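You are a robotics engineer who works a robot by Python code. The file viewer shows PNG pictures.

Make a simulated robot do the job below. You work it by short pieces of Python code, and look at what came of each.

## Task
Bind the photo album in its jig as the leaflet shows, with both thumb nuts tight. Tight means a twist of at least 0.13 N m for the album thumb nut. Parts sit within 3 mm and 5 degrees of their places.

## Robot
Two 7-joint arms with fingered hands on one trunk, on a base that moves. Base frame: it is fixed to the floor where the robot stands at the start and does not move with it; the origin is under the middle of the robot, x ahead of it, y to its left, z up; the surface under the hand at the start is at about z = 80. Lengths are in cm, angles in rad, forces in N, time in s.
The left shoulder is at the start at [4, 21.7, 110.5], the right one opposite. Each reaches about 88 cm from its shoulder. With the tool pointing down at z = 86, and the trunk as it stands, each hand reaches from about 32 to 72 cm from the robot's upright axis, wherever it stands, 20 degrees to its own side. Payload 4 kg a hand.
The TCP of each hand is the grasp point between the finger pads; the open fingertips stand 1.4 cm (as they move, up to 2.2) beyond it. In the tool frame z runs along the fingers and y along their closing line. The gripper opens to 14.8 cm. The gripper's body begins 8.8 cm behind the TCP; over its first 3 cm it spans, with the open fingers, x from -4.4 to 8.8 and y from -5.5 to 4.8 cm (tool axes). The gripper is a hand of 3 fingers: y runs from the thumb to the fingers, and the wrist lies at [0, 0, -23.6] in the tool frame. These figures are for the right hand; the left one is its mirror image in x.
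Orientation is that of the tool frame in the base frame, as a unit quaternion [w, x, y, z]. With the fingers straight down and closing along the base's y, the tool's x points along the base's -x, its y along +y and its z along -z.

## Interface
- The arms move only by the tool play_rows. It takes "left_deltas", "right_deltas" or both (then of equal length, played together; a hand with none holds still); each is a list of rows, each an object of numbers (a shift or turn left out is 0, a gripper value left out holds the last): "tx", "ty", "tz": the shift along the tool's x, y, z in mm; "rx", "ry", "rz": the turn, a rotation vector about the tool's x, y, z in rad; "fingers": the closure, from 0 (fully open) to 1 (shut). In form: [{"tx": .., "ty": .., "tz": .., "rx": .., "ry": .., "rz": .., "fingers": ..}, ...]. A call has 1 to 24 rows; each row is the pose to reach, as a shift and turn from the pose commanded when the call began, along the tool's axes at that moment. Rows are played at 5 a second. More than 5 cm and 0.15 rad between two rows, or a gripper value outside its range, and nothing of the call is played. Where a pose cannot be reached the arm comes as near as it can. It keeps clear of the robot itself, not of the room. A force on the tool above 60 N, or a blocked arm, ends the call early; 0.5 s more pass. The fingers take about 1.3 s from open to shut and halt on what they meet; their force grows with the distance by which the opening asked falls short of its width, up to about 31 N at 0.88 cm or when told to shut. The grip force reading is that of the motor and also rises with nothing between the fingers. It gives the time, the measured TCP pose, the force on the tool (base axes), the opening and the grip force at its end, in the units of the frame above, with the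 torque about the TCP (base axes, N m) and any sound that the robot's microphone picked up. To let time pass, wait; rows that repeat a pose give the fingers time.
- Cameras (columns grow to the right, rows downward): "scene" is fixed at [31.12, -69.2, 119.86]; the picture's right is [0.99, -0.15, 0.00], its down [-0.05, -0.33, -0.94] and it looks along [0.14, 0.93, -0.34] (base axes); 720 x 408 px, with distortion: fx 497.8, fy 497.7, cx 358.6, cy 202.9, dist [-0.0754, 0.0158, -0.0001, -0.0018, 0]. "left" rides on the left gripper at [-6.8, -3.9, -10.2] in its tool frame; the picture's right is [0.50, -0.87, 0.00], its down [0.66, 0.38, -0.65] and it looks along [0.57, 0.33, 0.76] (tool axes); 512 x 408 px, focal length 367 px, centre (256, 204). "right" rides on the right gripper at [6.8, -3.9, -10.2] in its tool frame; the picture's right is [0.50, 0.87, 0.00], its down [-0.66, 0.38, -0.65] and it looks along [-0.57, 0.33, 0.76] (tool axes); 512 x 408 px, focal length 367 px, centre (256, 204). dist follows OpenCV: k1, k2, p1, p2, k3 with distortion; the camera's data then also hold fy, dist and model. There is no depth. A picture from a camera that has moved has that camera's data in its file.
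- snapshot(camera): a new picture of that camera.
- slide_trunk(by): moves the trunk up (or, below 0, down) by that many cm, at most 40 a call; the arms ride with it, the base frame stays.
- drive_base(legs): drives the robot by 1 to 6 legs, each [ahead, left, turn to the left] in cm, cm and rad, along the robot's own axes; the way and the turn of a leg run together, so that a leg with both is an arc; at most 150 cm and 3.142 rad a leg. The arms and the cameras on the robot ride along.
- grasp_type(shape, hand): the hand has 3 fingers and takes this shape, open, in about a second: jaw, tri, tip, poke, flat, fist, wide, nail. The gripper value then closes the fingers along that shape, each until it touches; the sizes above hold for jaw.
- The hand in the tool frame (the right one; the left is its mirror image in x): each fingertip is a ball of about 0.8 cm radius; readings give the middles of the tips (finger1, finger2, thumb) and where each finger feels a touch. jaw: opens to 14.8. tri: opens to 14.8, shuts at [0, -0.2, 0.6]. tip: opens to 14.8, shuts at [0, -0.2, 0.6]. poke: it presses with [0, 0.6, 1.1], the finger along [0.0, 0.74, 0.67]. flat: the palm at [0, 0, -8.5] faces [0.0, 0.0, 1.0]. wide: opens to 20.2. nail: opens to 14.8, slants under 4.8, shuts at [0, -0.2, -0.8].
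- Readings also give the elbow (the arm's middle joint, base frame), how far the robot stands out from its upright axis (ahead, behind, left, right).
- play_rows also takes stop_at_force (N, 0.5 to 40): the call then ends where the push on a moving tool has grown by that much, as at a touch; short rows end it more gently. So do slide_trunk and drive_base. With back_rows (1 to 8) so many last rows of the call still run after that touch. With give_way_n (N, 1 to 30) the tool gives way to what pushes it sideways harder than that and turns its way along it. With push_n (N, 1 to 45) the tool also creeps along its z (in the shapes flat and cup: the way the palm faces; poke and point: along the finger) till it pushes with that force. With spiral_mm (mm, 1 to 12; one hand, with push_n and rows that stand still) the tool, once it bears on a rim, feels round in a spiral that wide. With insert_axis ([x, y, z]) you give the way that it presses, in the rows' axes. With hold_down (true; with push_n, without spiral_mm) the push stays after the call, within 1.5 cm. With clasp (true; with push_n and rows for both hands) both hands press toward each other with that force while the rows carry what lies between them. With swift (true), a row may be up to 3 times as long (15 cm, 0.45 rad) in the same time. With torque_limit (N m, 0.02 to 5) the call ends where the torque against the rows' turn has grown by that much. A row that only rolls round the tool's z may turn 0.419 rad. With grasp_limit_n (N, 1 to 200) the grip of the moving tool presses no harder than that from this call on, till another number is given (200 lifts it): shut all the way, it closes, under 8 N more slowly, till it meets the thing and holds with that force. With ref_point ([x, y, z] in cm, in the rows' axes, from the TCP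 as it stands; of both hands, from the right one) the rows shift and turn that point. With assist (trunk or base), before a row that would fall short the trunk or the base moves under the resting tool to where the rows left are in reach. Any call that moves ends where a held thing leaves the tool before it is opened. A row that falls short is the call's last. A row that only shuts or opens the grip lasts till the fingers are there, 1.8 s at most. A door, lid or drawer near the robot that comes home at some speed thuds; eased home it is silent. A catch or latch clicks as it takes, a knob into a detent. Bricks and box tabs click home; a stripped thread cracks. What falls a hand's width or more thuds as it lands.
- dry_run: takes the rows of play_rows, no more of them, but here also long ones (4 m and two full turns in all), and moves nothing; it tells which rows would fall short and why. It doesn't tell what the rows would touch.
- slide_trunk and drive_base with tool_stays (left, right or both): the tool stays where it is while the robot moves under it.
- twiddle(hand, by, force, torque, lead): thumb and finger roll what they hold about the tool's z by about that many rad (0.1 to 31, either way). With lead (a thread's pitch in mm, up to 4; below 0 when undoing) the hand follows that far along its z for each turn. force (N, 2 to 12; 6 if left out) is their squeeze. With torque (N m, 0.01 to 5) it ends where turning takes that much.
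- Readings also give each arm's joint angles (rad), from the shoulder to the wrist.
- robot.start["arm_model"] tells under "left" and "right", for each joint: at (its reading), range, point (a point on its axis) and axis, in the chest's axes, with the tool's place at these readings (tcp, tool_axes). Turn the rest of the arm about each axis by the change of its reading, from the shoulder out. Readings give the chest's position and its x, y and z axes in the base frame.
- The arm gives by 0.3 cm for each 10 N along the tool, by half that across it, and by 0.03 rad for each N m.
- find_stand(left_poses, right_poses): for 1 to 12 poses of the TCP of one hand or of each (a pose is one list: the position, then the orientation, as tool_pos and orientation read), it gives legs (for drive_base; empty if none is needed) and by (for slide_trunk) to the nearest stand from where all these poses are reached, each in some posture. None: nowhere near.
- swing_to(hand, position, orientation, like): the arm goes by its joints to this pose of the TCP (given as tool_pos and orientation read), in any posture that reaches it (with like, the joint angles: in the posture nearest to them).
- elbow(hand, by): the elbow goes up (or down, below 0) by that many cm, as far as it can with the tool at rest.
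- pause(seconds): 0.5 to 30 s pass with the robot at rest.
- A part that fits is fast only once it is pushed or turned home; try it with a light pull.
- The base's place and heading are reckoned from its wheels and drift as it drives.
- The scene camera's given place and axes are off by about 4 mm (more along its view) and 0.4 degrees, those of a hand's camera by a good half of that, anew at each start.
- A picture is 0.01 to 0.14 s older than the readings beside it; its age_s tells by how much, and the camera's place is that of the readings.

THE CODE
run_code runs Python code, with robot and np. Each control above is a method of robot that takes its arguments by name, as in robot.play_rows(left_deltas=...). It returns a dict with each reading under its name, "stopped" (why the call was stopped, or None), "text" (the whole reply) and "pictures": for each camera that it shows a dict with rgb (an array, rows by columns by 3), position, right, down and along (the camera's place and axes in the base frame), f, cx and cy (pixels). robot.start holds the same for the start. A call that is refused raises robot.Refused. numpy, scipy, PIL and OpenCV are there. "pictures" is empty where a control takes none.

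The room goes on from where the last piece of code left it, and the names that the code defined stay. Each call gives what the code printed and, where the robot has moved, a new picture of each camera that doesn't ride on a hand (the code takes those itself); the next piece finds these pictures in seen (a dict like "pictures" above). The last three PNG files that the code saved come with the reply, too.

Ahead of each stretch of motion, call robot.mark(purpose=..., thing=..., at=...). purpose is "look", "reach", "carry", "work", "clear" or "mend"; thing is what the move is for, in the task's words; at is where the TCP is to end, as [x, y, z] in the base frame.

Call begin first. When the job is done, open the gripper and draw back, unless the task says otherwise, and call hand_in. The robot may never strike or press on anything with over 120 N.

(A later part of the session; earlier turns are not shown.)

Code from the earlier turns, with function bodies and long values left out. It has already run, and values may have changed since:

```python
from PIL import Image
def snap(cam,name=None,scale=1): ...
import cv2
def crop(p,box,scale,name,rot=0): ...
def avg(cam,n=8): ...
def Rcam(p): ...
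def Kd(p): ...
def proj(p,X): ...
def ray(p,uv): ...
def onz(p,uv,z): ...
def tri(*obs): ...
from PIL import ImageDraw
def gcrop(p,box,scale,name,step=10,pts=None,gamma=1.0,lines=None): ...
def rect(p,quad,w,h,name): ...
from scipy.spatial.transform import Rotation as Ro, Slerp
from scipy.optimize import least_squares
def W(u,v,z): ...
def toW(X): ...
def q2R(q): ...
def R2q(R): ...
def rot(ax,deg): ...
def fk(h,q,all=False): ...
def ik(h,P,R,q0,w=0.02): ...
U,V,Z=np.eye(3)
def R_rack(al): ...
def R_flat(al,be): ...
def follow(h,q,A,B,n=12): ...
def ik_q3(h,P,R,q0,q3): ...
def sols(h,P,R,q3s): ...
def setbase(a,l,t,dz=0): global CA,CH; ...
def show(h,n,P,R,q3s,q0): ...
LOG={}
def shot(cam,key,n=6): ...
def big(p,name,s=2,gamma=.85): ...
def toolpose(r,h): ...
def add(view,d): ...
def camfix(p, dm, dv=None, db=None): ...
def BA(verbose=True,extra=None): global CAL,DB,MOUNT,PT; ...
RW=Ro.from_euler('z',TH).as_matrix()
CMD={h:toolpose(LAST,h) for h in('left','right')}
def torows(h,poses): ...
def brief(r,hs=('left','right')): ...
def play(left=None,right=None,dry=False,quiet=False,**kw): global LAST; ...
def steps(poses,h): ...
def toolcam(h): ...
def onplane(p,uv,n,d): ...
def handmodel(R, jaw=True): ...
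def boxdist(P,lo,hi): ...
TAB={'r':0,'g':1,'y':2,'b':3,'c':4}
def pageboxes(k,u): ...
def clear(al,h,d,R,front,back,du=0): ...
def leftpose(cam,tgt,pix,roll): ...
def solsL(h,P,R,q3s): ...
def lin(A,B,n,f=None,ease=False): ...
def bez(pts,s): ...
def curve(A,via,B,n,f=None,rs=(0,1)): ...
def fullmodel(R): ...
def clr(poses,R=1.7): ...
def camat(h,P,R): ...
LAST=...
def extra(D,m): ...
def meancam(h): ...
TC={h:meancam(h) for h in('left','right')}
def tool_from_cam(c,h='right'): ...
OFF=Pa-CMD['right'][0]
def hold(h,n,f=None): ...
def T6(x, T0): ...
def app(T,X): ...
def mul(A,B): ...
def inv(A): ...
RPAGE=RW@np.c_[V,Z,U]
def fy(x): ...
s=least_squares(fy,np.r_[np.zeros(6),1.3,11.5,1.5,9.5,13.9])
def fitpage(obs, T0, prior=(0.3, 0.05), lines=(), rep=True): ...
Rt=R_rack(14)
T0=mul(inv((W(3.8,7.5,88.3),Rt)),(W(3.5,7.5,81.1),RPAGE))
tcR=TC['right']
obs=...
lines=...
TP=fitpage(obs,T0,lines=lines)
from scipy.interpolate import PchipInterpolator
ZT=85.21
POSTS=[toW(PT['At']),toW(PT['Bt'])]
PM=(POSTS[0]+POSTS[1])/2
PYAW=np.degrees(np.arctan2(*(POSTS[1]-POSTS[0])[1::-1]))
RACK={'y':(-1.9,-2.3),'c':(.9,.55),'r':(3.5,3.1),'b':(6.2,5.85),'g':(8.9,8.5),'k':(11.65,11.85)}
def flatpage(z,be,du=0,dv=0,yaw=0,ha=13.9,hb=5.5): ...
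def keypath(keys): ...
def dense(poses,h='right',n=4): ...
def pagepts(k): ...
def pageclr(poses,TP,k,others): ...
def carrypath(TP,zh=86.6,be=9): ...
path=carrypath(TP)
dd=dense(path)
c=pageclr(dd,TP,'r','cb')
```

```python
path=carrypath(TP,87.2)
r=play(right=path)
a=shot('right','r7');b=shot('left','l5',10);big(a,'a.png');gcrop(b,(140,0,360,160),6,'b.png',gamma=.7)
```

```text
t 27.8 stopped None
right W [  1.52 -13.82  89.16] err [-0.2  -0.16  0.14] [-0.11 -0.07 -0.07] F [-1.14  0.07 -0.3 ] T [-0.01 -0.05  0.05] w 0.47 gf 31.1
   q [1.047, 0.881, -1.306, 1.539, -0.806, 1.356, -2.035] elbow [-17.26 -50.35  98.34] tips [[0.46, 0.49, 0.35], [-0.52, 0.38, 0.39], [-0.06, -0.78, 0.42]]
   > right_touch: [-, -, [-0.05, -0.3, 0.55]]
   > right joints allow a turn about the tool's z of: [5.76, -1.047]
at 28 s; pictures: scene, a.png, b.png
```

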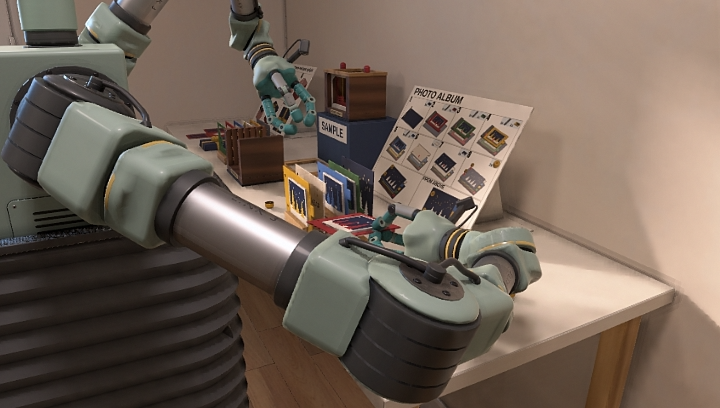

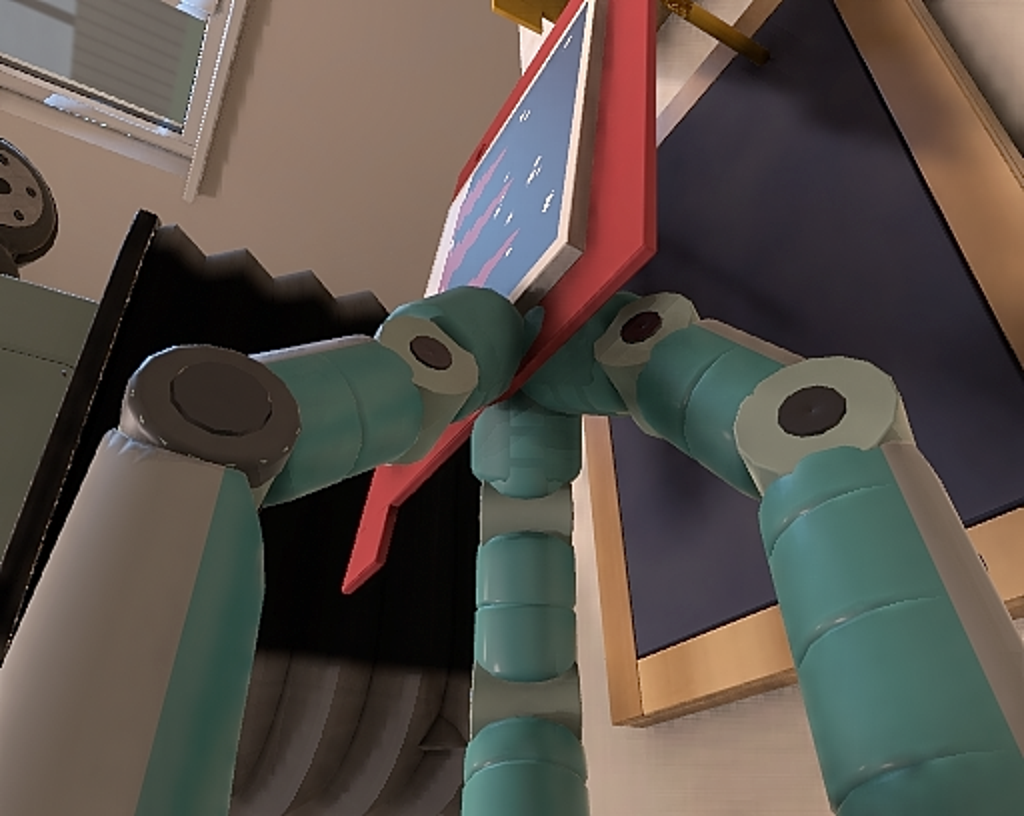

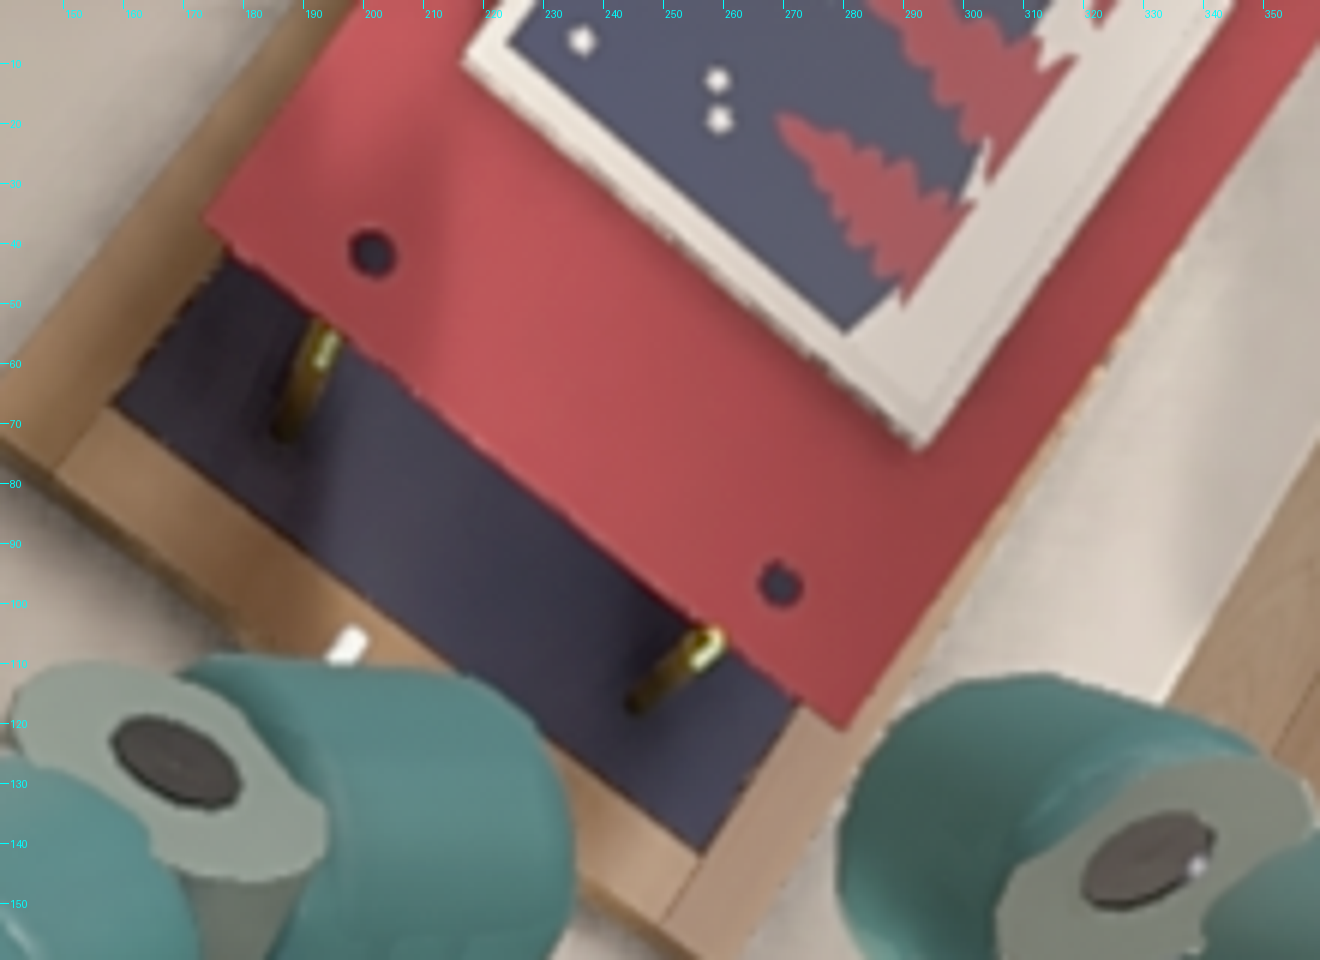

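```python
from scipy.ndimage import map_coordinates, gaussian_filter, binary_dilation
def samp(img,uv): 
    return np.stack([map_coordinates(img[...,c],[uv[...,1],uv[...,0]],order=3,mode='nearest',prefilter=False) for c in range(3)],-1)
def tealmask(p):
    a=gaussian_filter(p['f32'],(1,1,0));m=(a[...,1]>a[...,0]*1.22+3)&(a[...,2]>a[...,0]*1.15)&(np.abs(a[...,1]-a[...,2])<.16*a[...,1])
    return binary_dilation(m,iterations=4)
def boxedges(lo,hi):
    E=[];c=[lo,hi]
    for ax in range(3):
        o=[i for i in range(3) if i!=ax]
        for i in(0,1):
            for j in(0,1):
                a=np.zeros(3);a[o[0]]=c[i][o[0]];a[o[1]]=c[j][o[1]];b=a.copy();a[ax]=lo[ax];b[ax]=hi[ax];E.append((a,b))
    return E
def hidden(o,X,boxes,eps=.012):
    d=X-o;h=np.zeros(len(X),bool)
    for lo,hi in boxes:
        with np.errstate(divide='ignore',invalid='ignore'):
            t0=(lo+eps-o)/d;t1=(hi-eps-o)/d
        tn=np.minimum(t0,t1).max(1);tf=np.maximum(t0,t1).min(1);h|=(tn<tf)&(tn<1)&(tf>0)
    return h
def model(k):
    A=np.array
    if k=='k': B=[(A([0,0,-.125]),A([KW,KH,.125]))];H=[(KA,KH/2-3.5),(KA,KH/2+3.5)]
    elif k=='s': B=[(A([-SW/2,-SL/2,-ST/2]),A([SW/2,SL/2,ST/2]))];H=[(0,-3.5),(0,3.5)]
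    else:
        B=[(A([0,0,-.1]),A([15,11,.1])),(A([-1.5,2.2*TAB[k],-.1]),A([0,2.2*TAB[k]+TABH,.1]))];H=[(13.9,2),(13.9,9)]
        if k!='c':B.append((A([1.32,1.4,-.45]),A([11.1,9.47,-.1])))
    X=[];D=[]
    for bi,(lo,hi) in enumerate(B):
        for a,b in boxedges(lo,hi):
            L=np.linalg.norm(b-a)
            if L<1:continue
            for t in np.arange(.2,L-.15,.25):
                x=a+(b-a)*t/L
                if k in TAB and bi<2 and abs(x[0])<1e-6 and 2.2*TAB[k]-.1<x[1]<2.2*TAB[k]+2.3:continue
                if k in TAB and bi==1 and abs(b[0]-a[0])>1 and 0.1<x[1]<10.9:continue
                X.append(x);D.append((b-a)/L)
    return {'B':B,'X':np.array(X),'D':np.array(D),'H':H}
TABH=2.2;KW,KH,KA=15.3,11.6,13.9;SW,SL,ST=2.2,11.,.35
def findedges(p,cam,Xw,Dw,rng_=2.5,thr=4,mask=None):
    uv=proj(cam,Xw);t=proj(cam,Xw+Dw*.05)-uv;t/=np.linalg.norm(t,axis=1)[:,None];n=np.c_[-t[:,1],t[:,0]]
    Hh,Ww=p['f32'].shape[:2]
    ok=(uv[:,0]>3)&(uv[:,0]<Ww-4)&(uv[:,1]>3)&(uv[:,1]<Hh-4)&((Xw-cam['position'])@cam['along']>1)
    if mask is not None:ok&=~mask[np.clip(uv[:,1].round().astype(int),0,Hh-1),np.clip(uv[:,0].round().astype(int),0,Ww-1)]
    s=np.arange(-rng_-.5,rng_+.51,.25)
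    prof=np.mean([samp(p['f32'],uv[:,None]+n[:,None]*s[None,:,None]+t[:,None]*k) for k in(-1.5,0,1.5)],0)
    g=np.linalg.norm(prof[:,2:]-prof[:,:-2],axis=2)*2;ss=s[1:-1]
    i=np.argmax(g*np.exp(-.5*(ss/(rng_*1.0))**2),1);ar=np.arange(len(i))
    for _ in range(4):
        i=np.clip(i,1,len(ss)-2);i=i+(g[ar,i+1]>g[ar,i])*1-((g[ar,i-1]>g[ar,i])&(g[ar,i+1]<=g[ar,i]))*1
    ok&=(i>0)&(i<len(ss)-1);i=np.clip(i,1,len(ss)-2)
    a,b,c=g[ar,i-1],g[ar,i],g[ar,i+1];off=ss[i]+.25*np.clip(.5*(a-c)/(a-2*b+c-1e-9),-1,1);ok&=b>thr
    return ok,uv+n*off[:,None],n
def hole(p,uv0,r0,pol=0):
    c=np.array(uv0,float);ang=np.linspace(0,2*np.pi,32,endpoint=False);n=np.c_[np.cos(ang),np.sin(ang)]
    best=None
    for dx in np.arange(-4,4.1,.5):
        for dy in np.arange(-4,4.1,.5):
            cc=c+[dx,dy];d=samp(p['f32'],cc+n*(r0+1.2))-samp(p['f32'],cc+n*(r0-1.2));sc=np.linalg.norm(d.mean(0))
            if best is None or sc>best[0]:best=(sc,cc)
    c=best[1]
    for it in range(3):
        s=np.arange(r0-1.8,r0+1.9,.1);prof=samp(p['f32'],c+n[:,None]*s[None,:,None]);g=np.linalg.norm(prof[:,2:]-prof[:,:-2],axis=2)
        rr=s[1:-1][g.argmax(1)];A=np.c_[np.ones(32),n,np.cos(2*ang),np.sin(2*ang)]
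        x=least_squares(lambda x:A@x-rr,[r0,0,0,0,0],loss='soft_l1',f_scale=.2).x;c=c+x[1:3]
    return c,x[0],best[0]
def gradimg(p):
    g=gaussian_filter(np.log(p['f32']+8),(.7,.7,0));return np.sqrt(sum((np.gradient(g,axis=a)**2).sum(2) for a in(0,1))).astype(np.float32)
def shift(ref,p,box,m=5):
    A,B=gradimg(ref),gradimg(p);x0,y0,x1,y1=box
    up=lambda a:cv2.resize(a,None,fx=8,fy=8,interpolation=cv2.INTER_CUBIC)
    r=cv2.matchTemplate(up(B[y0-m:y1+m,x0-m:x1+m]),up(A[y0:y1,x0:x1]),cv2.TM_CCOEFF_NORMED);_,mx,_,l=cv2.minMaxLoc(r)
    return np.array(l)/8-m,round(mx,2)
for box in[(244,146,272,168),(130,55,150,80),(60,6,92,34),(240,108,254,122)]:print(box,shift(LOG['l2'],LOG['l5'],box))
for uv in[(201.5,41.5),(269.3,96.8)]:print(hole(LOG['l5'],uv,3.7))
print(LOG['l5']['position']-LOG['l2']['position'])
```

```text
(244, 146, 272, 168) (array([-0.38,  0.38]), 0.99)
(130, 55, 150, 80) (array([-0.75,  0.12]), 0.79)
(60, 6, 92, 34) (array([-0.75,  0.25]), 0.99)
(240, 108, 254, 122) (array([-0.62,  0.38]), 0.86)
(array([201.6 ,  41.78]), np.float64(4.006876315794546), np.float32(82.55414))
(array([269.59,  97.14]), np.float64(3.6576177435169956), np.float32(77.31447))
[0.19 0.03 0.03]
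at 28 s; pictures: none, as the robot has not moved
```

```python
JX=[];JD=[]
for ring in(('oNL','oFL','oFR','oNR'),('iNL','iFL','iFR','iNR')):
    for i in range(4):
        a,b=PT[ring[i]].copy(),PT[ring[(i+1)%4]].copy();a[2]=b[2]=81.22;L=np.linalg.norm(b-a)
        for t in np.arange(.3,L-.2,.5):JX.append(a+(b-a)*t/L);JD.append((b-a)/L)
JX,JD=np.array(JX),np.array(JD)
LREF=LOG['l2'];LCAL=CAL['l2'];LBOX=[(244,146,272,168),(60,6,92,34)]
def leftcam(p):
    s=[shift(LREF,p,b) for b in LBOX];s=[x for x in s if x[1]>.85]
    d=np.mean([x[0] for x in s],0) if s else np.zeros(2)
    if not s:print('left registration failed')
    c=dict(LCAL);c['cx']=LCAL['cx']+d[0];c['cy']=LCAL['cy']+d[1];return c,d
def estimate(k,TP,pr,pl,name='a.png',useholes=True,first=3.,jig=True,TW0=None,box=None):
    M=model(k);cl,dsh=leftcam(pl);cr0=camfix(pr,MOUNT['right']);Tt=tool_from_cam(cr0)
    masks={'r':tealmask(pr),'l':tealmask(pl)}
    cen=np.array([0,7,0]) if k!='s' else np.zeros(3)
    def state(x):
        cr=camfix(cr0,x[6:12]);T0=mul(tool_from_cam(cr),TP);c=app(T0,cen);R=Ro.from_rotvec(x[3:6]).as_matrix()
        return (c+R@(T0[0]-c)+x[:3],R@T0[1]),cr
    x=np.zeros(12);hs=[]
    for it,rg in enumerate([first,first,2,1.5,1.2,1.2]):
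        T,cr=state(x);terms=[]
        for key,p,cam in(('r',pr,cr),('l',pl,cl)):
            if key=='l' and it<2:continue
            vis=~hidden(app(inv(T),cam['position']),M['X'],M['B'])
            X=M['X'][vis];ok,uv,n=findedges(p,cam,app(T,X),M['D'][vis]@T[1].T,rg if key=='r' else rg+.5,mask=masks[key])
            terms.append((key,X[ok],uv[ok],n[ok],1.0 if key=='r' else 1.5))
        if jig:
            vis=~hidden(app(inv(T),cr['position']),app(inv(T),JX),[(lo-.2,hi+.2) for lo,hi in M['B']])
            ok,uv,n=findedges(pr,cr,JX[vis],JD[vis],rg,thr=10,mask=masks['r']);terms.append(('j',JX[vis][ok],uv[ok],n[ok],2.))
        if useholes and it==1:
            for h in M['H']:
                Xh=app(T,[*h,0]);rr=(.3 if k in TAB else .33)*366.8/((Xh-cl['position'])@cl['along'])
                c_,r_,sc=hole(pl,proj(cl,Xh)[0],rr);hs.append((h,c_,r_,sc))
        def f(x):
            T,cr=state(x);e=[]
            for key,X,uv,n,sg in terms:
                if len(X):
                    d=((proj(cl if key=='l' else cr,X if key=='j' else app(T,X))-uv)*n).sum(1);e.append(d/sg/np.sqrt(np.sqrt(1+(d/.5)**2)))
            for h,c_,r_,sc in hs:
                if sc>12:e.append((proj(cl,app(T,[*h,-.03]))[0]-c_)/.2)
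            return np.concatenate(e+[x[:3]/.3,x[3:6]/.04,x[6:9]/.08,x[9:]/.0025])
        x=least_squares(f,x,x_scale=np.r_[[.1]*3,[.01]*3,[.1]*3,[.003]*3]).x
    T,cr=state(x);st=[]
    for key,X,uv,n,sg in terms:
        if len(X):
            d=((proj(cl if key=='l' else cr,X if key=='j' else app(T,X))-uv)*n).sum(1);st.append((key,len(d),round(float(np.median(np.abs(d))),2)))
    Hw=toW(app(T,[[*h,0] for h in M['H']]));Hw=Hw[np.argsort(Hw[:,0])]
    Tt=tool_from_cam(cr);TPn=mul(inv(Tt),T)
    print('fit',st,'lshift',dsh,'holes',[(np.round(proj(cl,app(T,[*h,-.03]))[0]-c_,2).tolist(),round(float(r_),1),int(sc)) for h,c_,r_,sc in hs])
    print(' moved in hand',x[:3]@RW,np.degrees(x[3:6]@RW),' cam corr',x[6:9],np.degrees(x[9:]))
    print(' hole-post mm: A',(Hw[0]-POSTS[0])*10,'B',(Hw[1]-POSTS[1])*10,' pitch',np.degrees(np.arcsin(-T[1][2,0])).round(1))
    ims=[]
    for p,cam,bx,sc in((pr,cr,(140,0,372,310) if box is None else box,3),(pl,cl,(150,0,330,155),6)):
        vis=~hidden(app(inv(T),cam['position']),M['X'],M['B']);uv=proj(cam,app(T,M['X'][vis]))
        im=gcrop(p,bx,sc,name,step=20,gamma=.7);d=ImageDraw.Draw(im)
        def dot(u,v,col,r=1):
            x_,y_=(u-bx[0]+.5)*sc,(v-bx[1]+.5)*sc;d.ellipse([x_-r,y_-r,x_+r,y_+r],fill=col)
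        for u,v in uv:dot(u,v,(0,255,0))
        for u,v in proj(cam,app(T,[[*h,0] for h in M['H']])):dot(u,v,(0,255,255),2)
        for u,v in proj(cam,[W(*q) for q in POSTS]):dot(u,v,(255,0,255),2)
        ims.append(im)
    o=Image.new('RGB',(sum(i.width for i in ims),max(i.height for i in ims)));o.paste(ims[0],(0,0));o.paste(ims[1],(ims[0].width,0));o.save(name)
    return {'T':T,'TP':TPn,'tool':Tt,'H':Hw,'cl':cl,'cr':cr}
E=estimate('r',TP,LOG['r7'],LOG['l5'])
```

```text
fit [('r', 329, 0.2), ('l', 240, 0.33), ('j', 103, 0.23)] lshift [-0.56  0.31] holes [([-0.29, -0.16], 3.6, 78), ([0.01, 0.23], 4.0, 83)]
 moved in hand [ 0.08 -0.12  0.05] [-0.54  0.84 -0.11]  cam corr [ 0.02 -0.01  0.02] [-0.01  0.02 -0.13]
 hole-post mm: A [-1.   -0.85 19.87] B [-1.05 -1.05 19.08]  pitch 9.4
at 28 s; pictures: a.png
```

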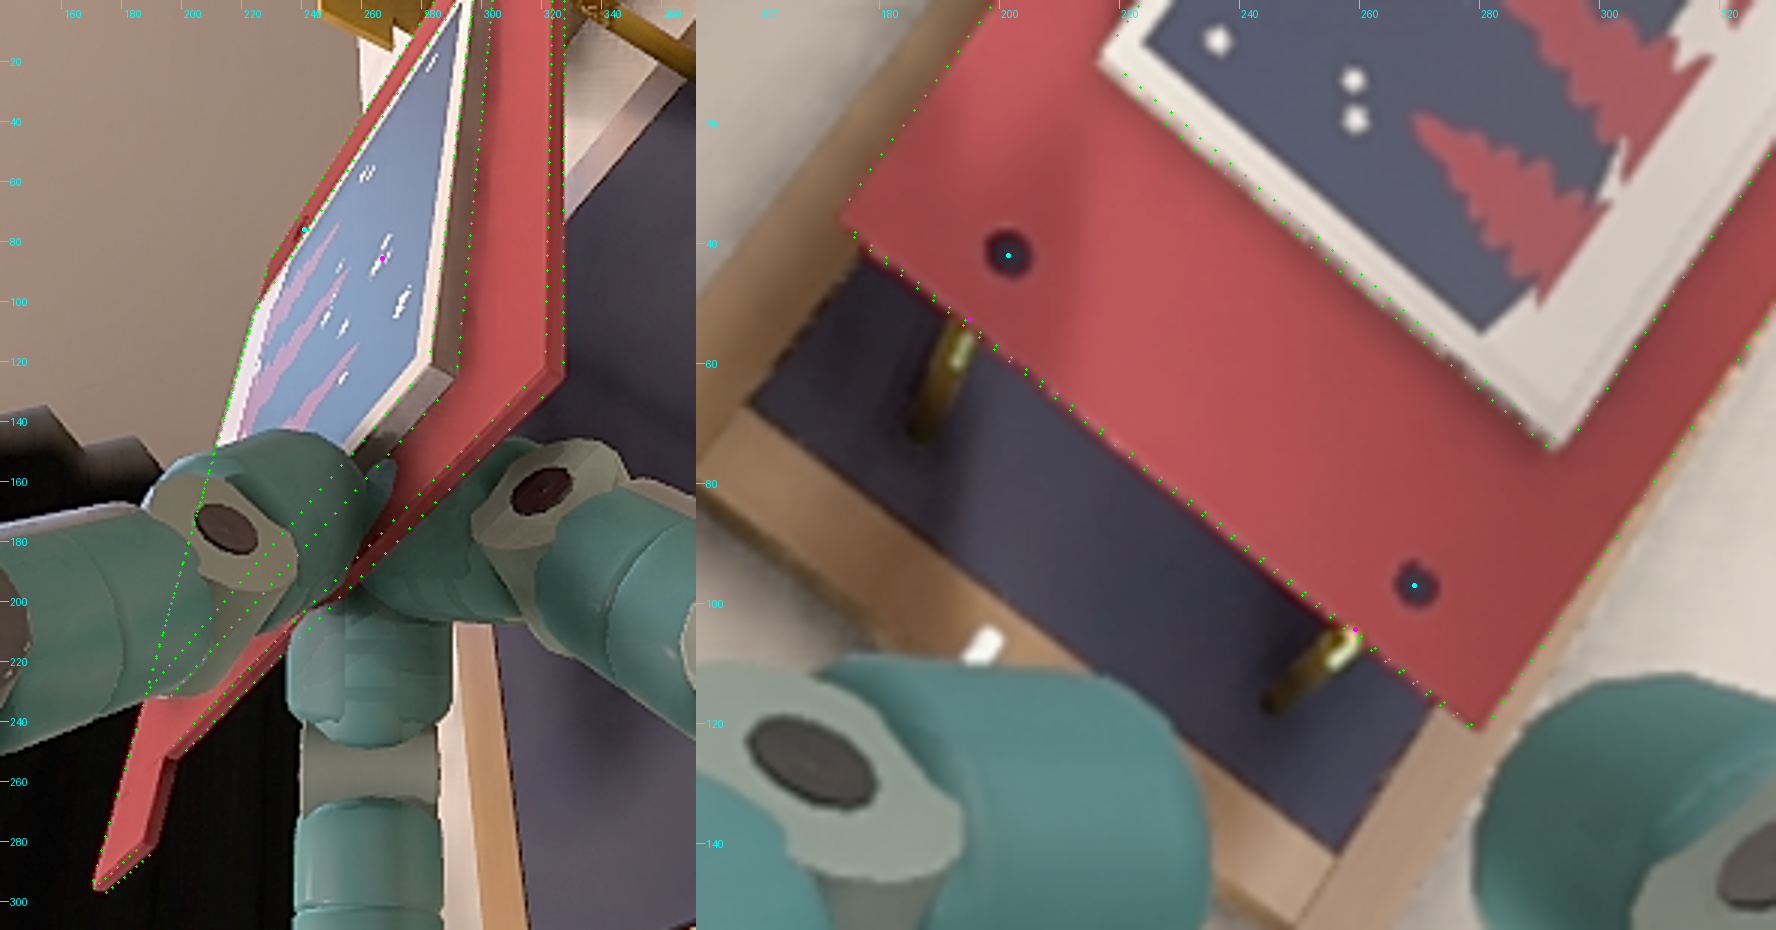

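```python
_m=model
def model(k):
    M=_m(k)
    if k in'rgyb':
        M['B'][2][1][0]=11.28;i=np.abs(M['X'][:,0]-11.1)<1e-6;i&=(M['X'][:,1]>1.3)&(M['X'][:,1]<9.6);M['X'][i,0]=11.28
    return M
def cmdfor(E,Tdes,base=None): return mul(mul(Tdes,inv(E['T'])),base or E['cmd'])
E['cmd']=CMD['right']
goal=cmdfor(E,flatpage(ZT+.3,8))
r=play(right=lin(CMD['right'],goal,4))
def look(k,TP,**kw):
    n=len(LOG);a=shot('right','r_%d'%n,4);b=shot('left','l_%d'%n,8)
    E=estimate(k,TP,a,b,**kw);E['cmd']=CMD['right'];E['pr']=a;E['pl']=b;return E
E=look('r',E['TP'])
```

```text
t 29.1 stopped None
right W [  1.68 -13.78  87.23] err [-0.16 -0.18  0.16] [ 0.13 -0.02 -0.27] F [ 0.22 -0.29 -0.6 ] T [-0.03 -0.04  0.04] w 0.47 gf 31.3
   q [1.014, 0.855, -1.323, 1.48, -0.787, 1.381, -2.135] elbow [-16.9 -49.8  97.1] tips [[0.46, 0.49, 0.35], [-0.52, 0.38, 0.39], [-0.06, -0.78, 0.42]]
   > right_touch: [-, -, [0.0, -0.27, 0.46]]
   > right joints allow a turn about the tool's z of: [5.76, -1.047]
fit [('r', 333, 0.22), ('l', 221, 0.57), ('j', 75, 0.49)] lshift [-0.56  0.25] holes [([-0.18, -1.41], 1.8, 92), ([-0.2, 0.99], 3.0, 75)]
 moved in hand [-0.07  0.07 -0.04] [ 0.07  0.   -0.34]  cam corr [-0.17  0.03  0.04] [ 0.24  0.12 -0.13]
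 hole-post mm: A [1.06 1.29 4.16] B [1.01 0.47 4.36]  pitch 7.6
at 29 s; pictures: scene, a.png
```

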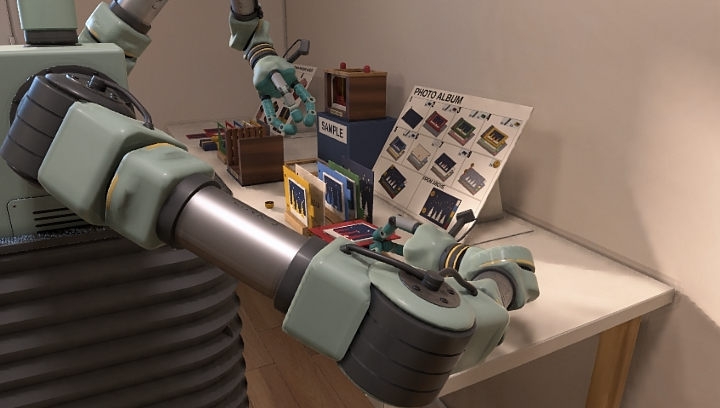

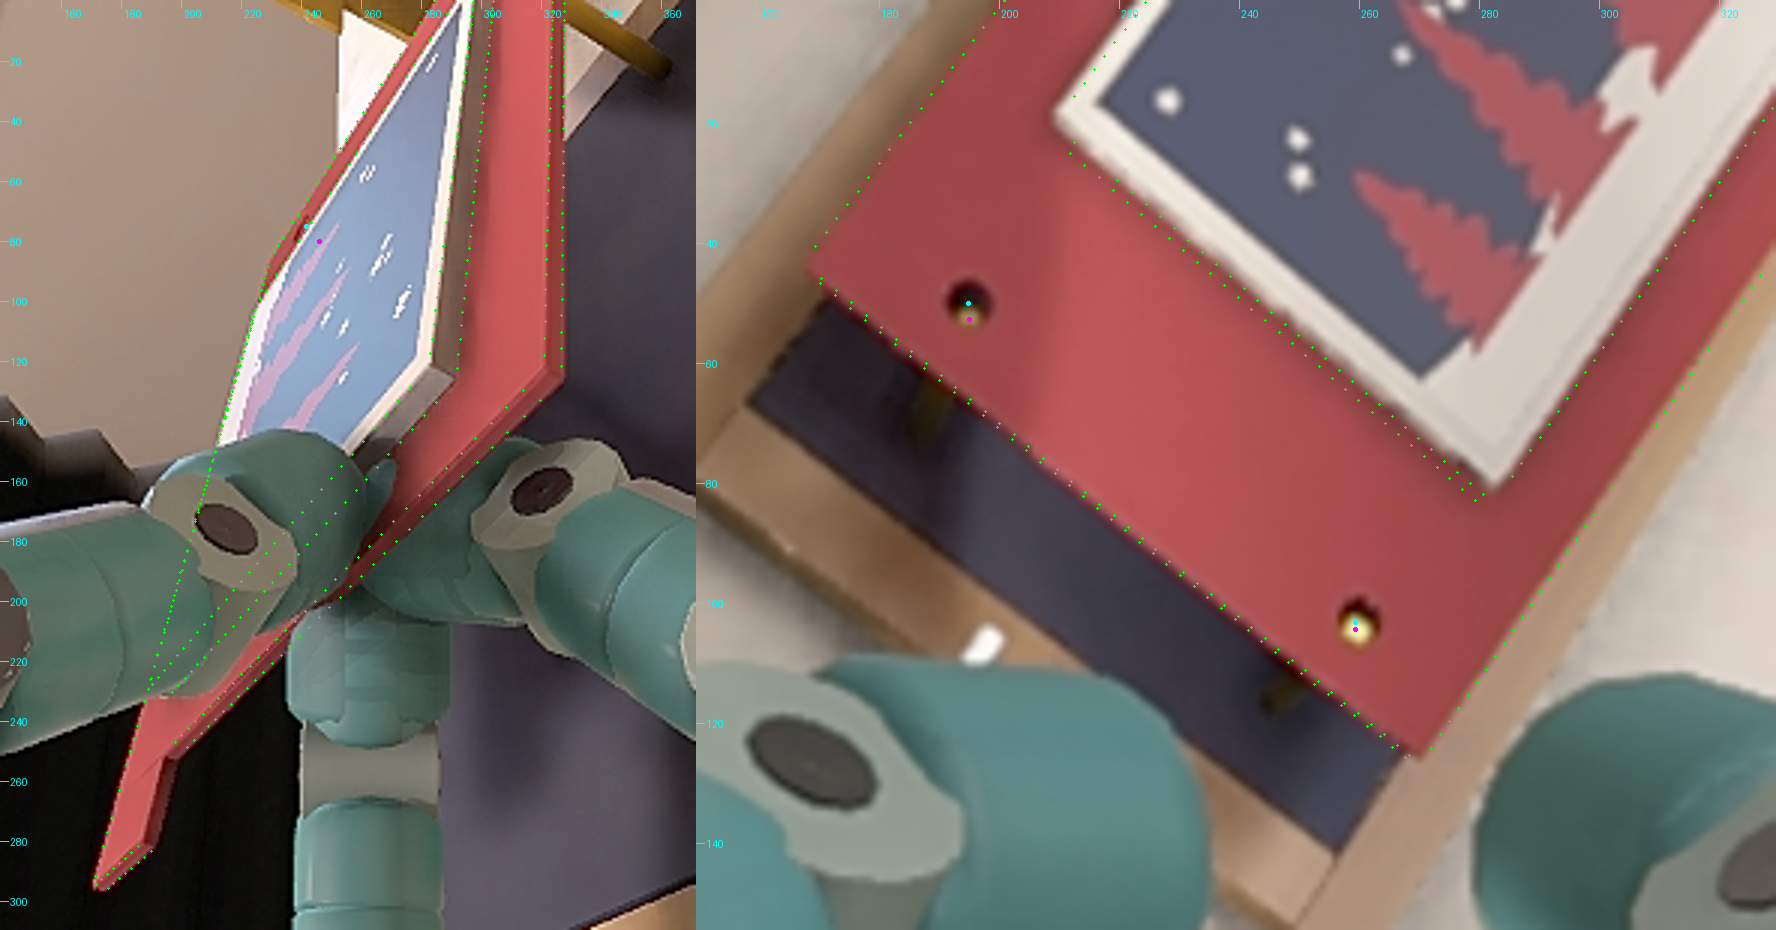

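```python
E5=estimate('r',TP,LOG['r7'],LOG['l5'],name='b.png')
def edgeoff(p,cam,T,a,b,d,rg=3):
    a,b,d=map(lambda x:np.array(x,float),(a,b,d));X=a+(b-a)*np.linspace(.05,.95,30)[:,None];D=np.tile((b-a)/np.linalg.norm(b-a),(30,1))
    ok,uv,n=findedges(p,cam,app(T,X),D@T[1].T,rg,mask=tealmask(p));u0=proj(cam,app(T,X));u1=proj(cam,app(T,X+d*.1))
    o=((uv-u0)*n).sum(1)/((u1-u0)*n).sum(1)*.1
    return (np.median(o[ok]).round(3),ok.sum()) if ok.any() else None
for p,EE in((LOG['l5'],E5),):
    T=EE['T'];cl=EE['cl']
    print('far edge',edgeoff(p,cl,T,(15,0,.1),(15,11,.1),(1,0,0)),'b0',edgeoff(p,cl,T,(8,0,-.1),(15,0,-.1),(0,1,0)),'b1',edgeoff(p,cl,T,(12,11,-.1),(15,11,-.1),(0,1,0)))
    print('photo far',edgeoff(p,cl,T,(11.28,1.4,-.1),(11.28,9.4,-.1),(1,0,0)),'b0',edgeoff(p,cl,T,(6,1.4,-.45),(11.2,1.4,-.45),(0,1,0)),'b1',edgeoff(p,cl,T,(10.3,9.47,-.45),(11.2,9.47,-.45),(0,1,0)))
gcrop(E['pl'],(180,35,280,120),12,'c.png',gamma=.8)
```

```text
fit [('r', 330, 0.14), ('l', 203, 0.4), ('j', 100, 0.23)] lshift [-0.56  0.31] holes [([-0.25, -0.2], 3.7, 78), ([0.05, 0.23], 4.0, 82)]
 moved in hand [ 0.07 -0.12  0.05] [-0.59  0.87 -0.07]  cam corr [ 0.01 -0.01  0.01] [ 0.01  0.03 -0.11]
 hole-post mm: A [-1.01 -0.92 19.85] B [-1.06 -1.11 19.03]  pitch 9.5
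far edge (np.float64(0.006), np.int64(30)) b0 (np.float64(0.014), np.int64(30)) b1 (np.float64(-0.035), np.int64(30))
photo far (np.float64(-0.191), np.int64(14)) b0 (np.float64(0.051), np.int64(30)) b1 (np.float64(0.039), np.int64(23))
at 29 s; pictures: b.png, c.png
```

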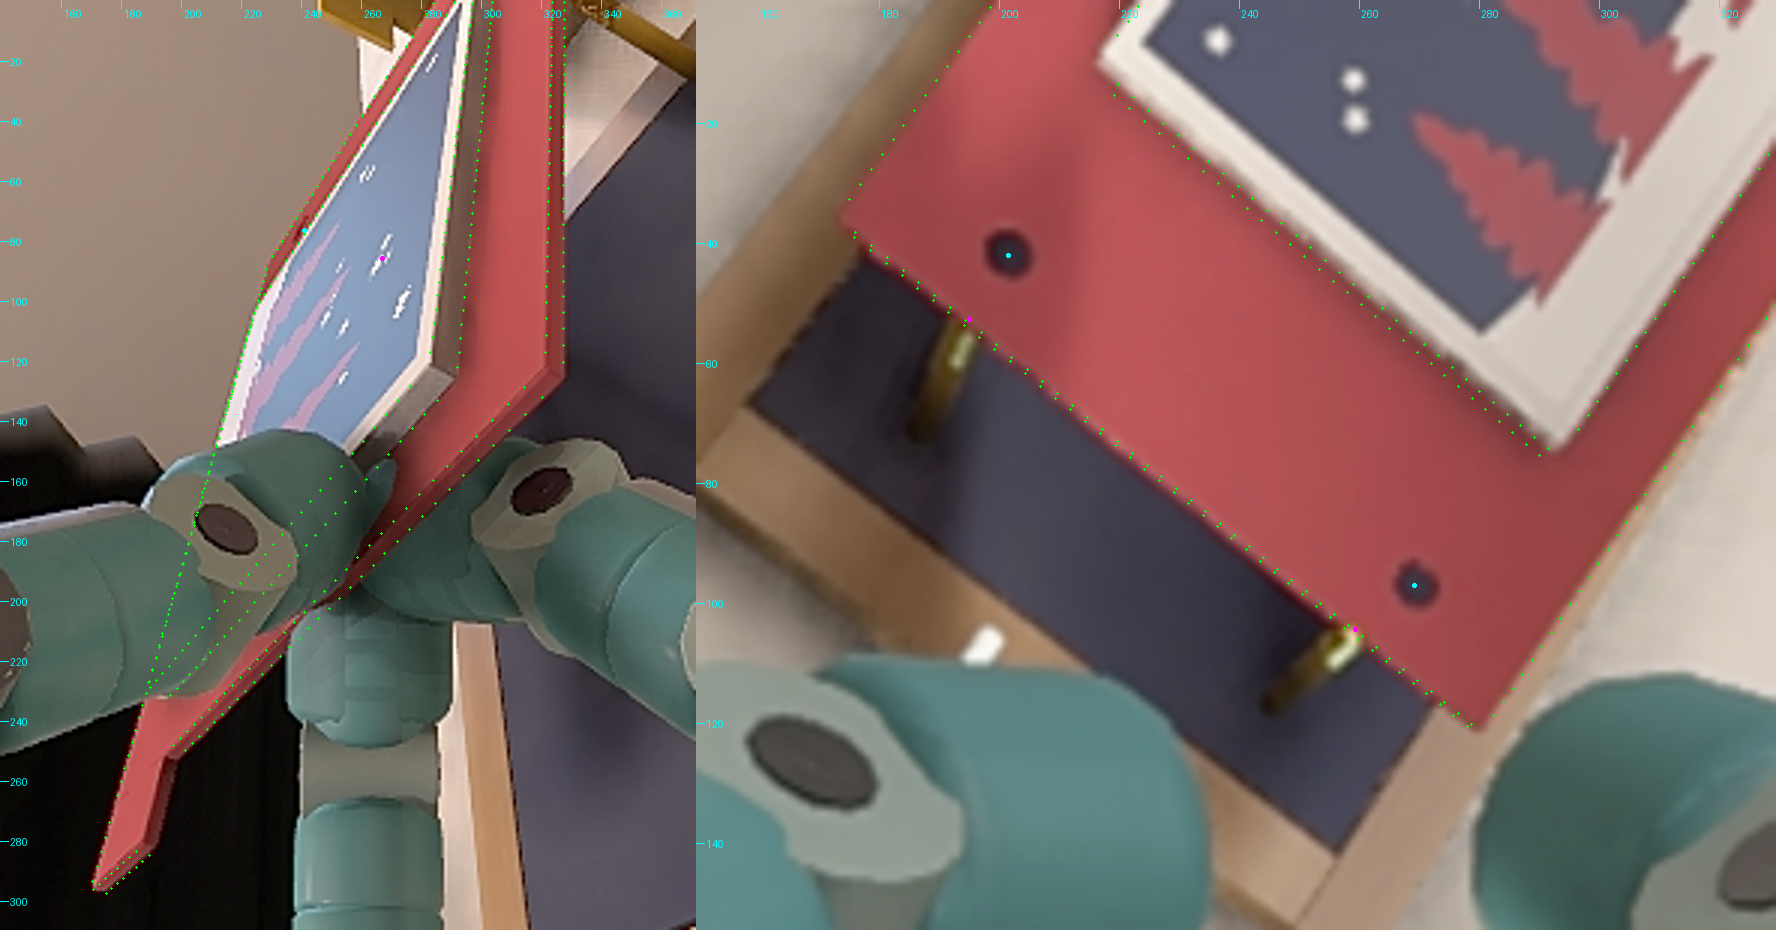

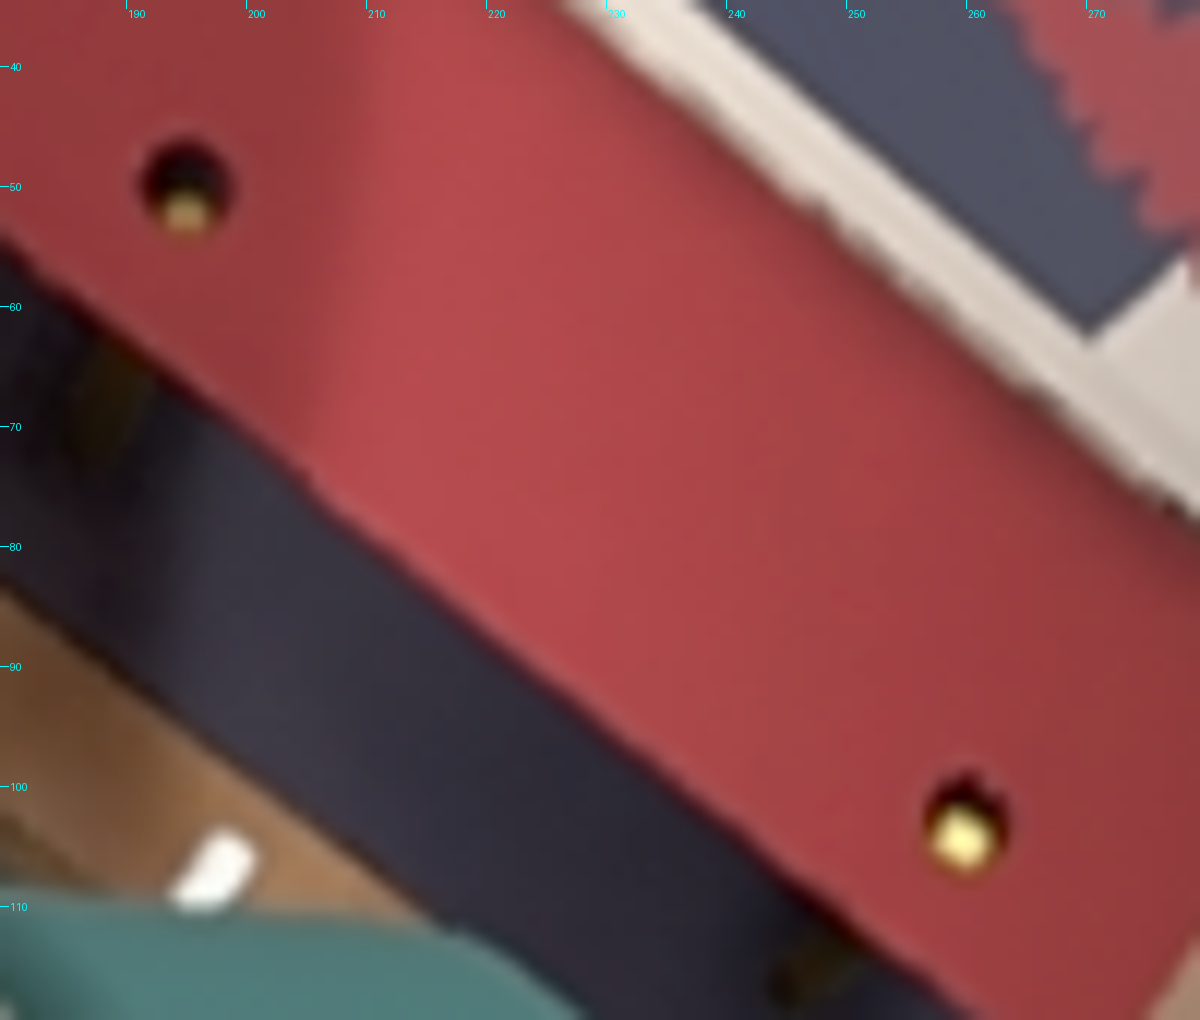

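```python
def model(k):
    A=np.array
    if k=='k': B=[(A([0,0,-.125]),A([KW,KH,.125]))];H=[(KA,KH/2-3.5),(KA,KH/2+3.5)]
    elif k=='s': B=[(A([-SW/2,-SL/2,-ST/2]),A([SW/2,SL/2,ST/2]))];H=[(0,-3.5),(0,3.5)]
    else:
        B=[(A([0,0,-.1]),A([15,11,.1])),(A([-1.5,2.2*TAB[k],-.1]),A([0,2.2*TAB[k]+TABH,.1]))];H=[(13.9,2),(13.9,9)]
        if k!='c':B.append((A([1.32,1.46,-.45]),A([11.13,9.5,-.1])))
    X=[];D=[]
    for bi,(lo,hi) in enumerate(B):
        for a,b in boxedges(lo,hi):
            L=np.linalg.norm(b-a)
            if L<1:continue
            for t in np.arange(.2,L-.15,.25):
                x=a+(b-a)*t/L
                if k in TAB and bi<2 and abs(x[0])<1e-6 and 2.2*TAB[k]-.1<x[1]<2.2*TAB[k]+2.3:continue
                if k in TAB and bi==1 and abs(b[0]-a[0])>1 and 0.1<x[1]<10.9:continue
                X.append(x);D.append((b-a)/L)
    return {'B':B,'X':np.array(X),'D':np.array(D),'H':H}
_=estimate('r',TP,LOG['r7'],LOG['l5'],name='b.png',useholes=False)
E2=estimate('r',E5['TP'],E['pr'],E['pl'],useholes=False);E2['cmd']=CMD['right']
print(proj(E2['cl'],[W(*h) for h in E2['H']]))
```

```text
fit [('r', 328, 0.2), ('l', 229, 0.25), ('j', 91, 0.32)] lshift [-0.56  0.31] holes []
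 moved in hand [ 0.08 -0.14  0.07] [-0.55  0.81 -0.06]  cam corr [ 0.02 -0.01  0.05] [-0.    0.05 -0.06]
 hole-post mm: A [-1.07 -0.89 19.61] B [-1.12 -1.09 18.84]  pitch 9.5
fit [('r', 330, 0.18), ('l', 253, 0.18), ('j', 72, 0.32)] lshift [-0.56  0.25] holes []
 moved in hand [ 0.01 -0.02  0.02] [ 0.04 -0.07 -0.06]  cam corr [-0.04 -0.05  0.08] [ 0.03 -0.05 -0.02]
 hole-post mm: A [0.98 0.46 3.53] B [0.93 0.26 3.54]  pitch 7.8
[[259.71 102.79]
 [194.88  50.35]]
at 29 s; pictures: b.png, a.png
```

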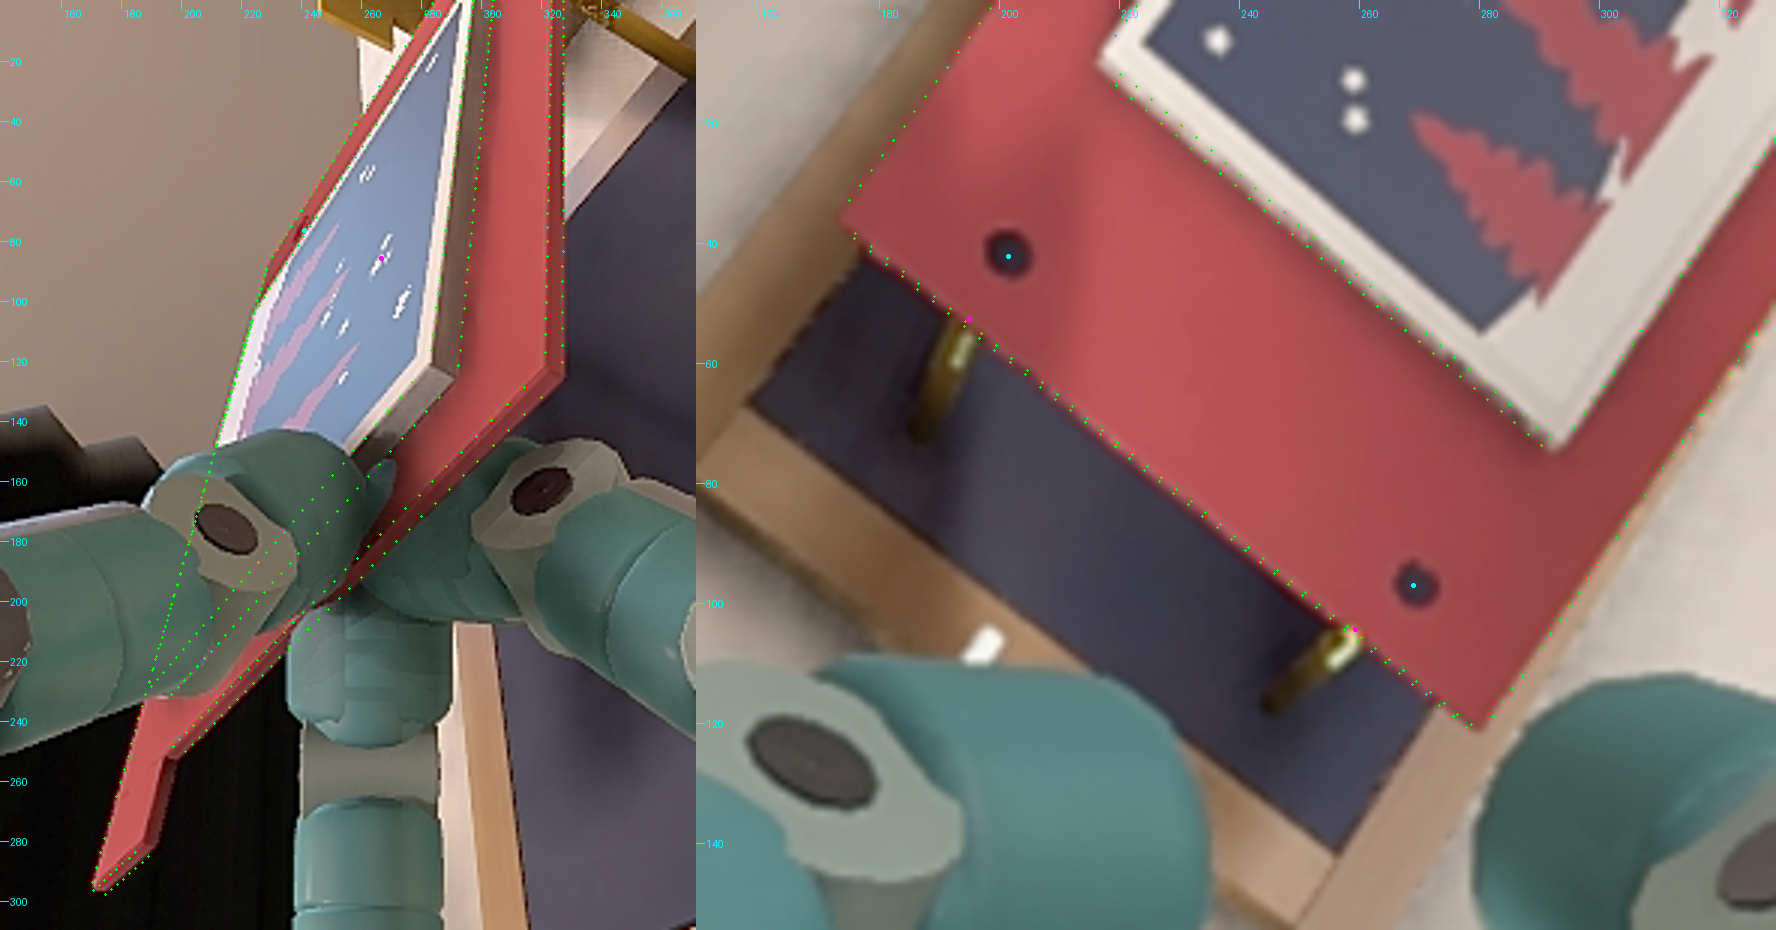

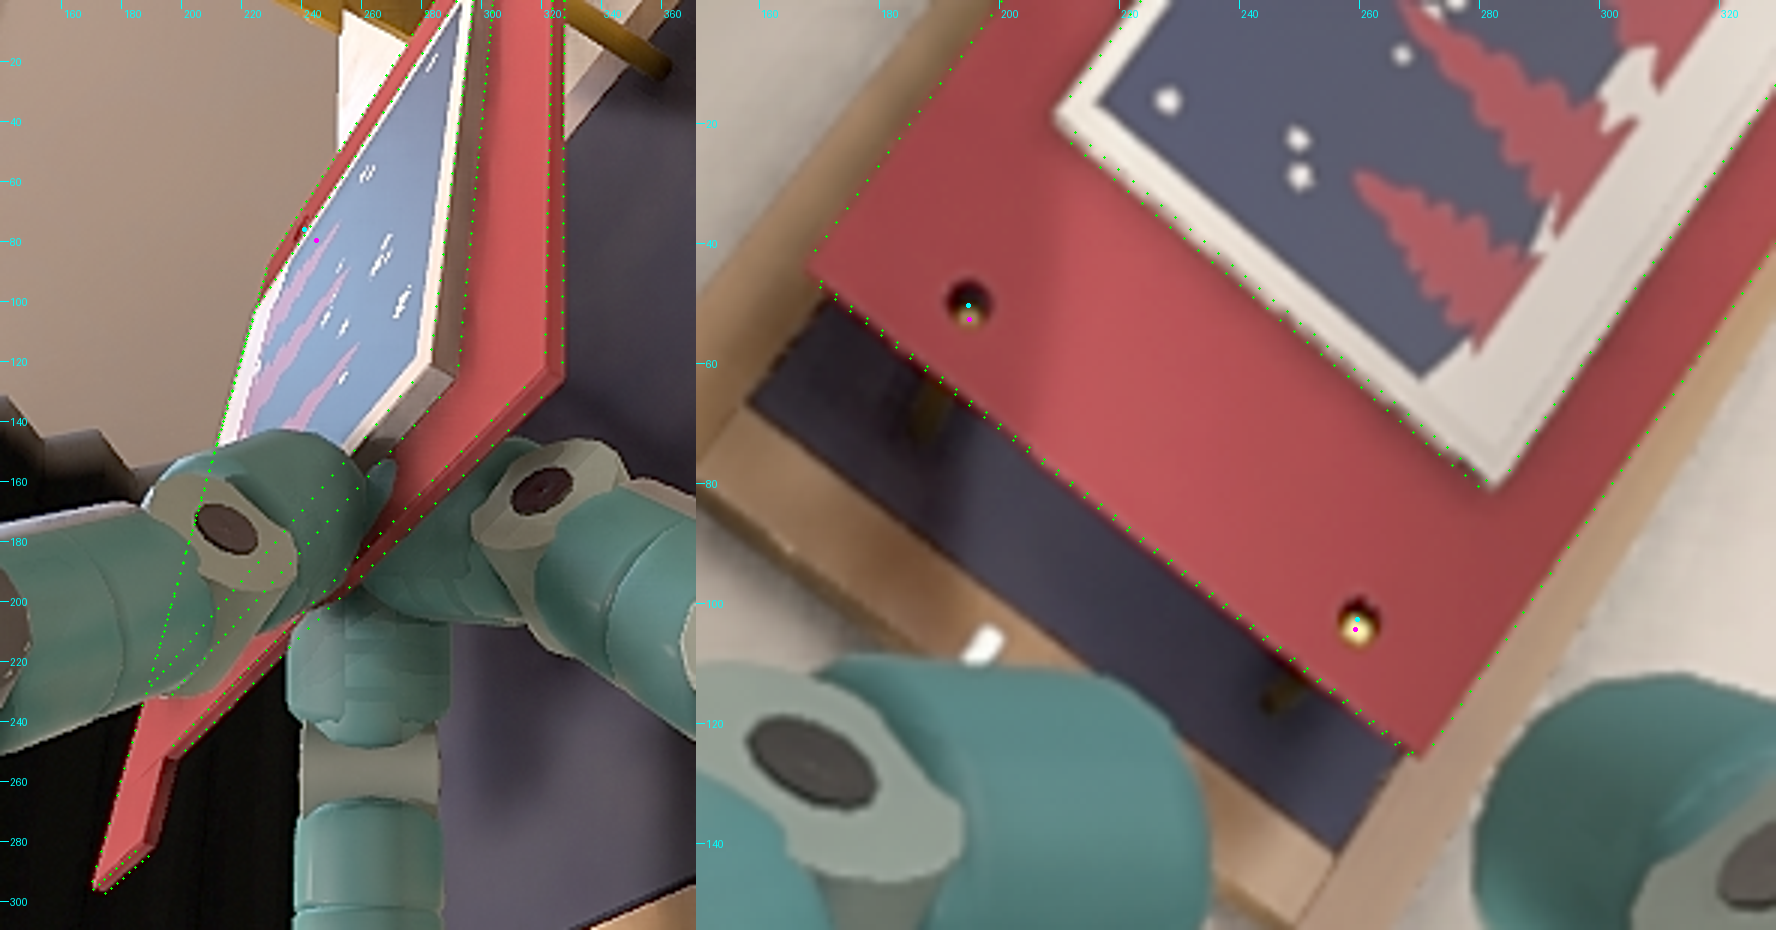

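```python
E=E2
robot.mark(purpose='carry',thing='red page',at=[float(x) for x in cmdfor(E,flatpage(82.3,13))[0]+OFF])
path=[cmdfor(E,flatpage(ZT+z,8))+(None,) for z in(.25,.05,-.2,-.5,-.8,-1.1)]
r=play(right=path,stop_at_force=3)
E=look('r',E['TP'],useholes=False)
```

```text
t 30.8 stopped None
right W [  1.6  -13.89  85.75] err [-0.18 -0.27  0.08] [ 0.53  0.01 -0.43] F [-0.35 -0.09  0.4 ] T [-0.01  0.   -0.01] w 0.47 gf 31.0
   q [0.991, 0.845, -1.325, 1.454, -0.796, 1.393, -2.168] elbow [-17.06 -49.19  96.68] tips [[0.46, 0.49, 0.35], [-0.52, 0.38, 0.39], [-0.06, -0.78, 0.42]]
   > right_touch: [-, -, [0.06, -0.25, 0.52]]
   > right joints allow a turn about the tool's z of: [5.934, -0.873]
fit [('r', 325, 0.19), ('l', 270, 0.24), ('j', 56, 0.44)] lshift [-0.56  0.31] holes []
 moved in hand [ 0.03 -0.03  0.02] [-0.04 -0.01  0.11]  cam corr [ 0.06 -0.09 -0.03] [ 0.02  0.04 -0.01]
 hole-post mm: A [ -0.09  -0.51 -10.51] B [ -0.13  -0.76 -10.56]  pitch 7.9
at 31 s; pictures: scene, a.png
```

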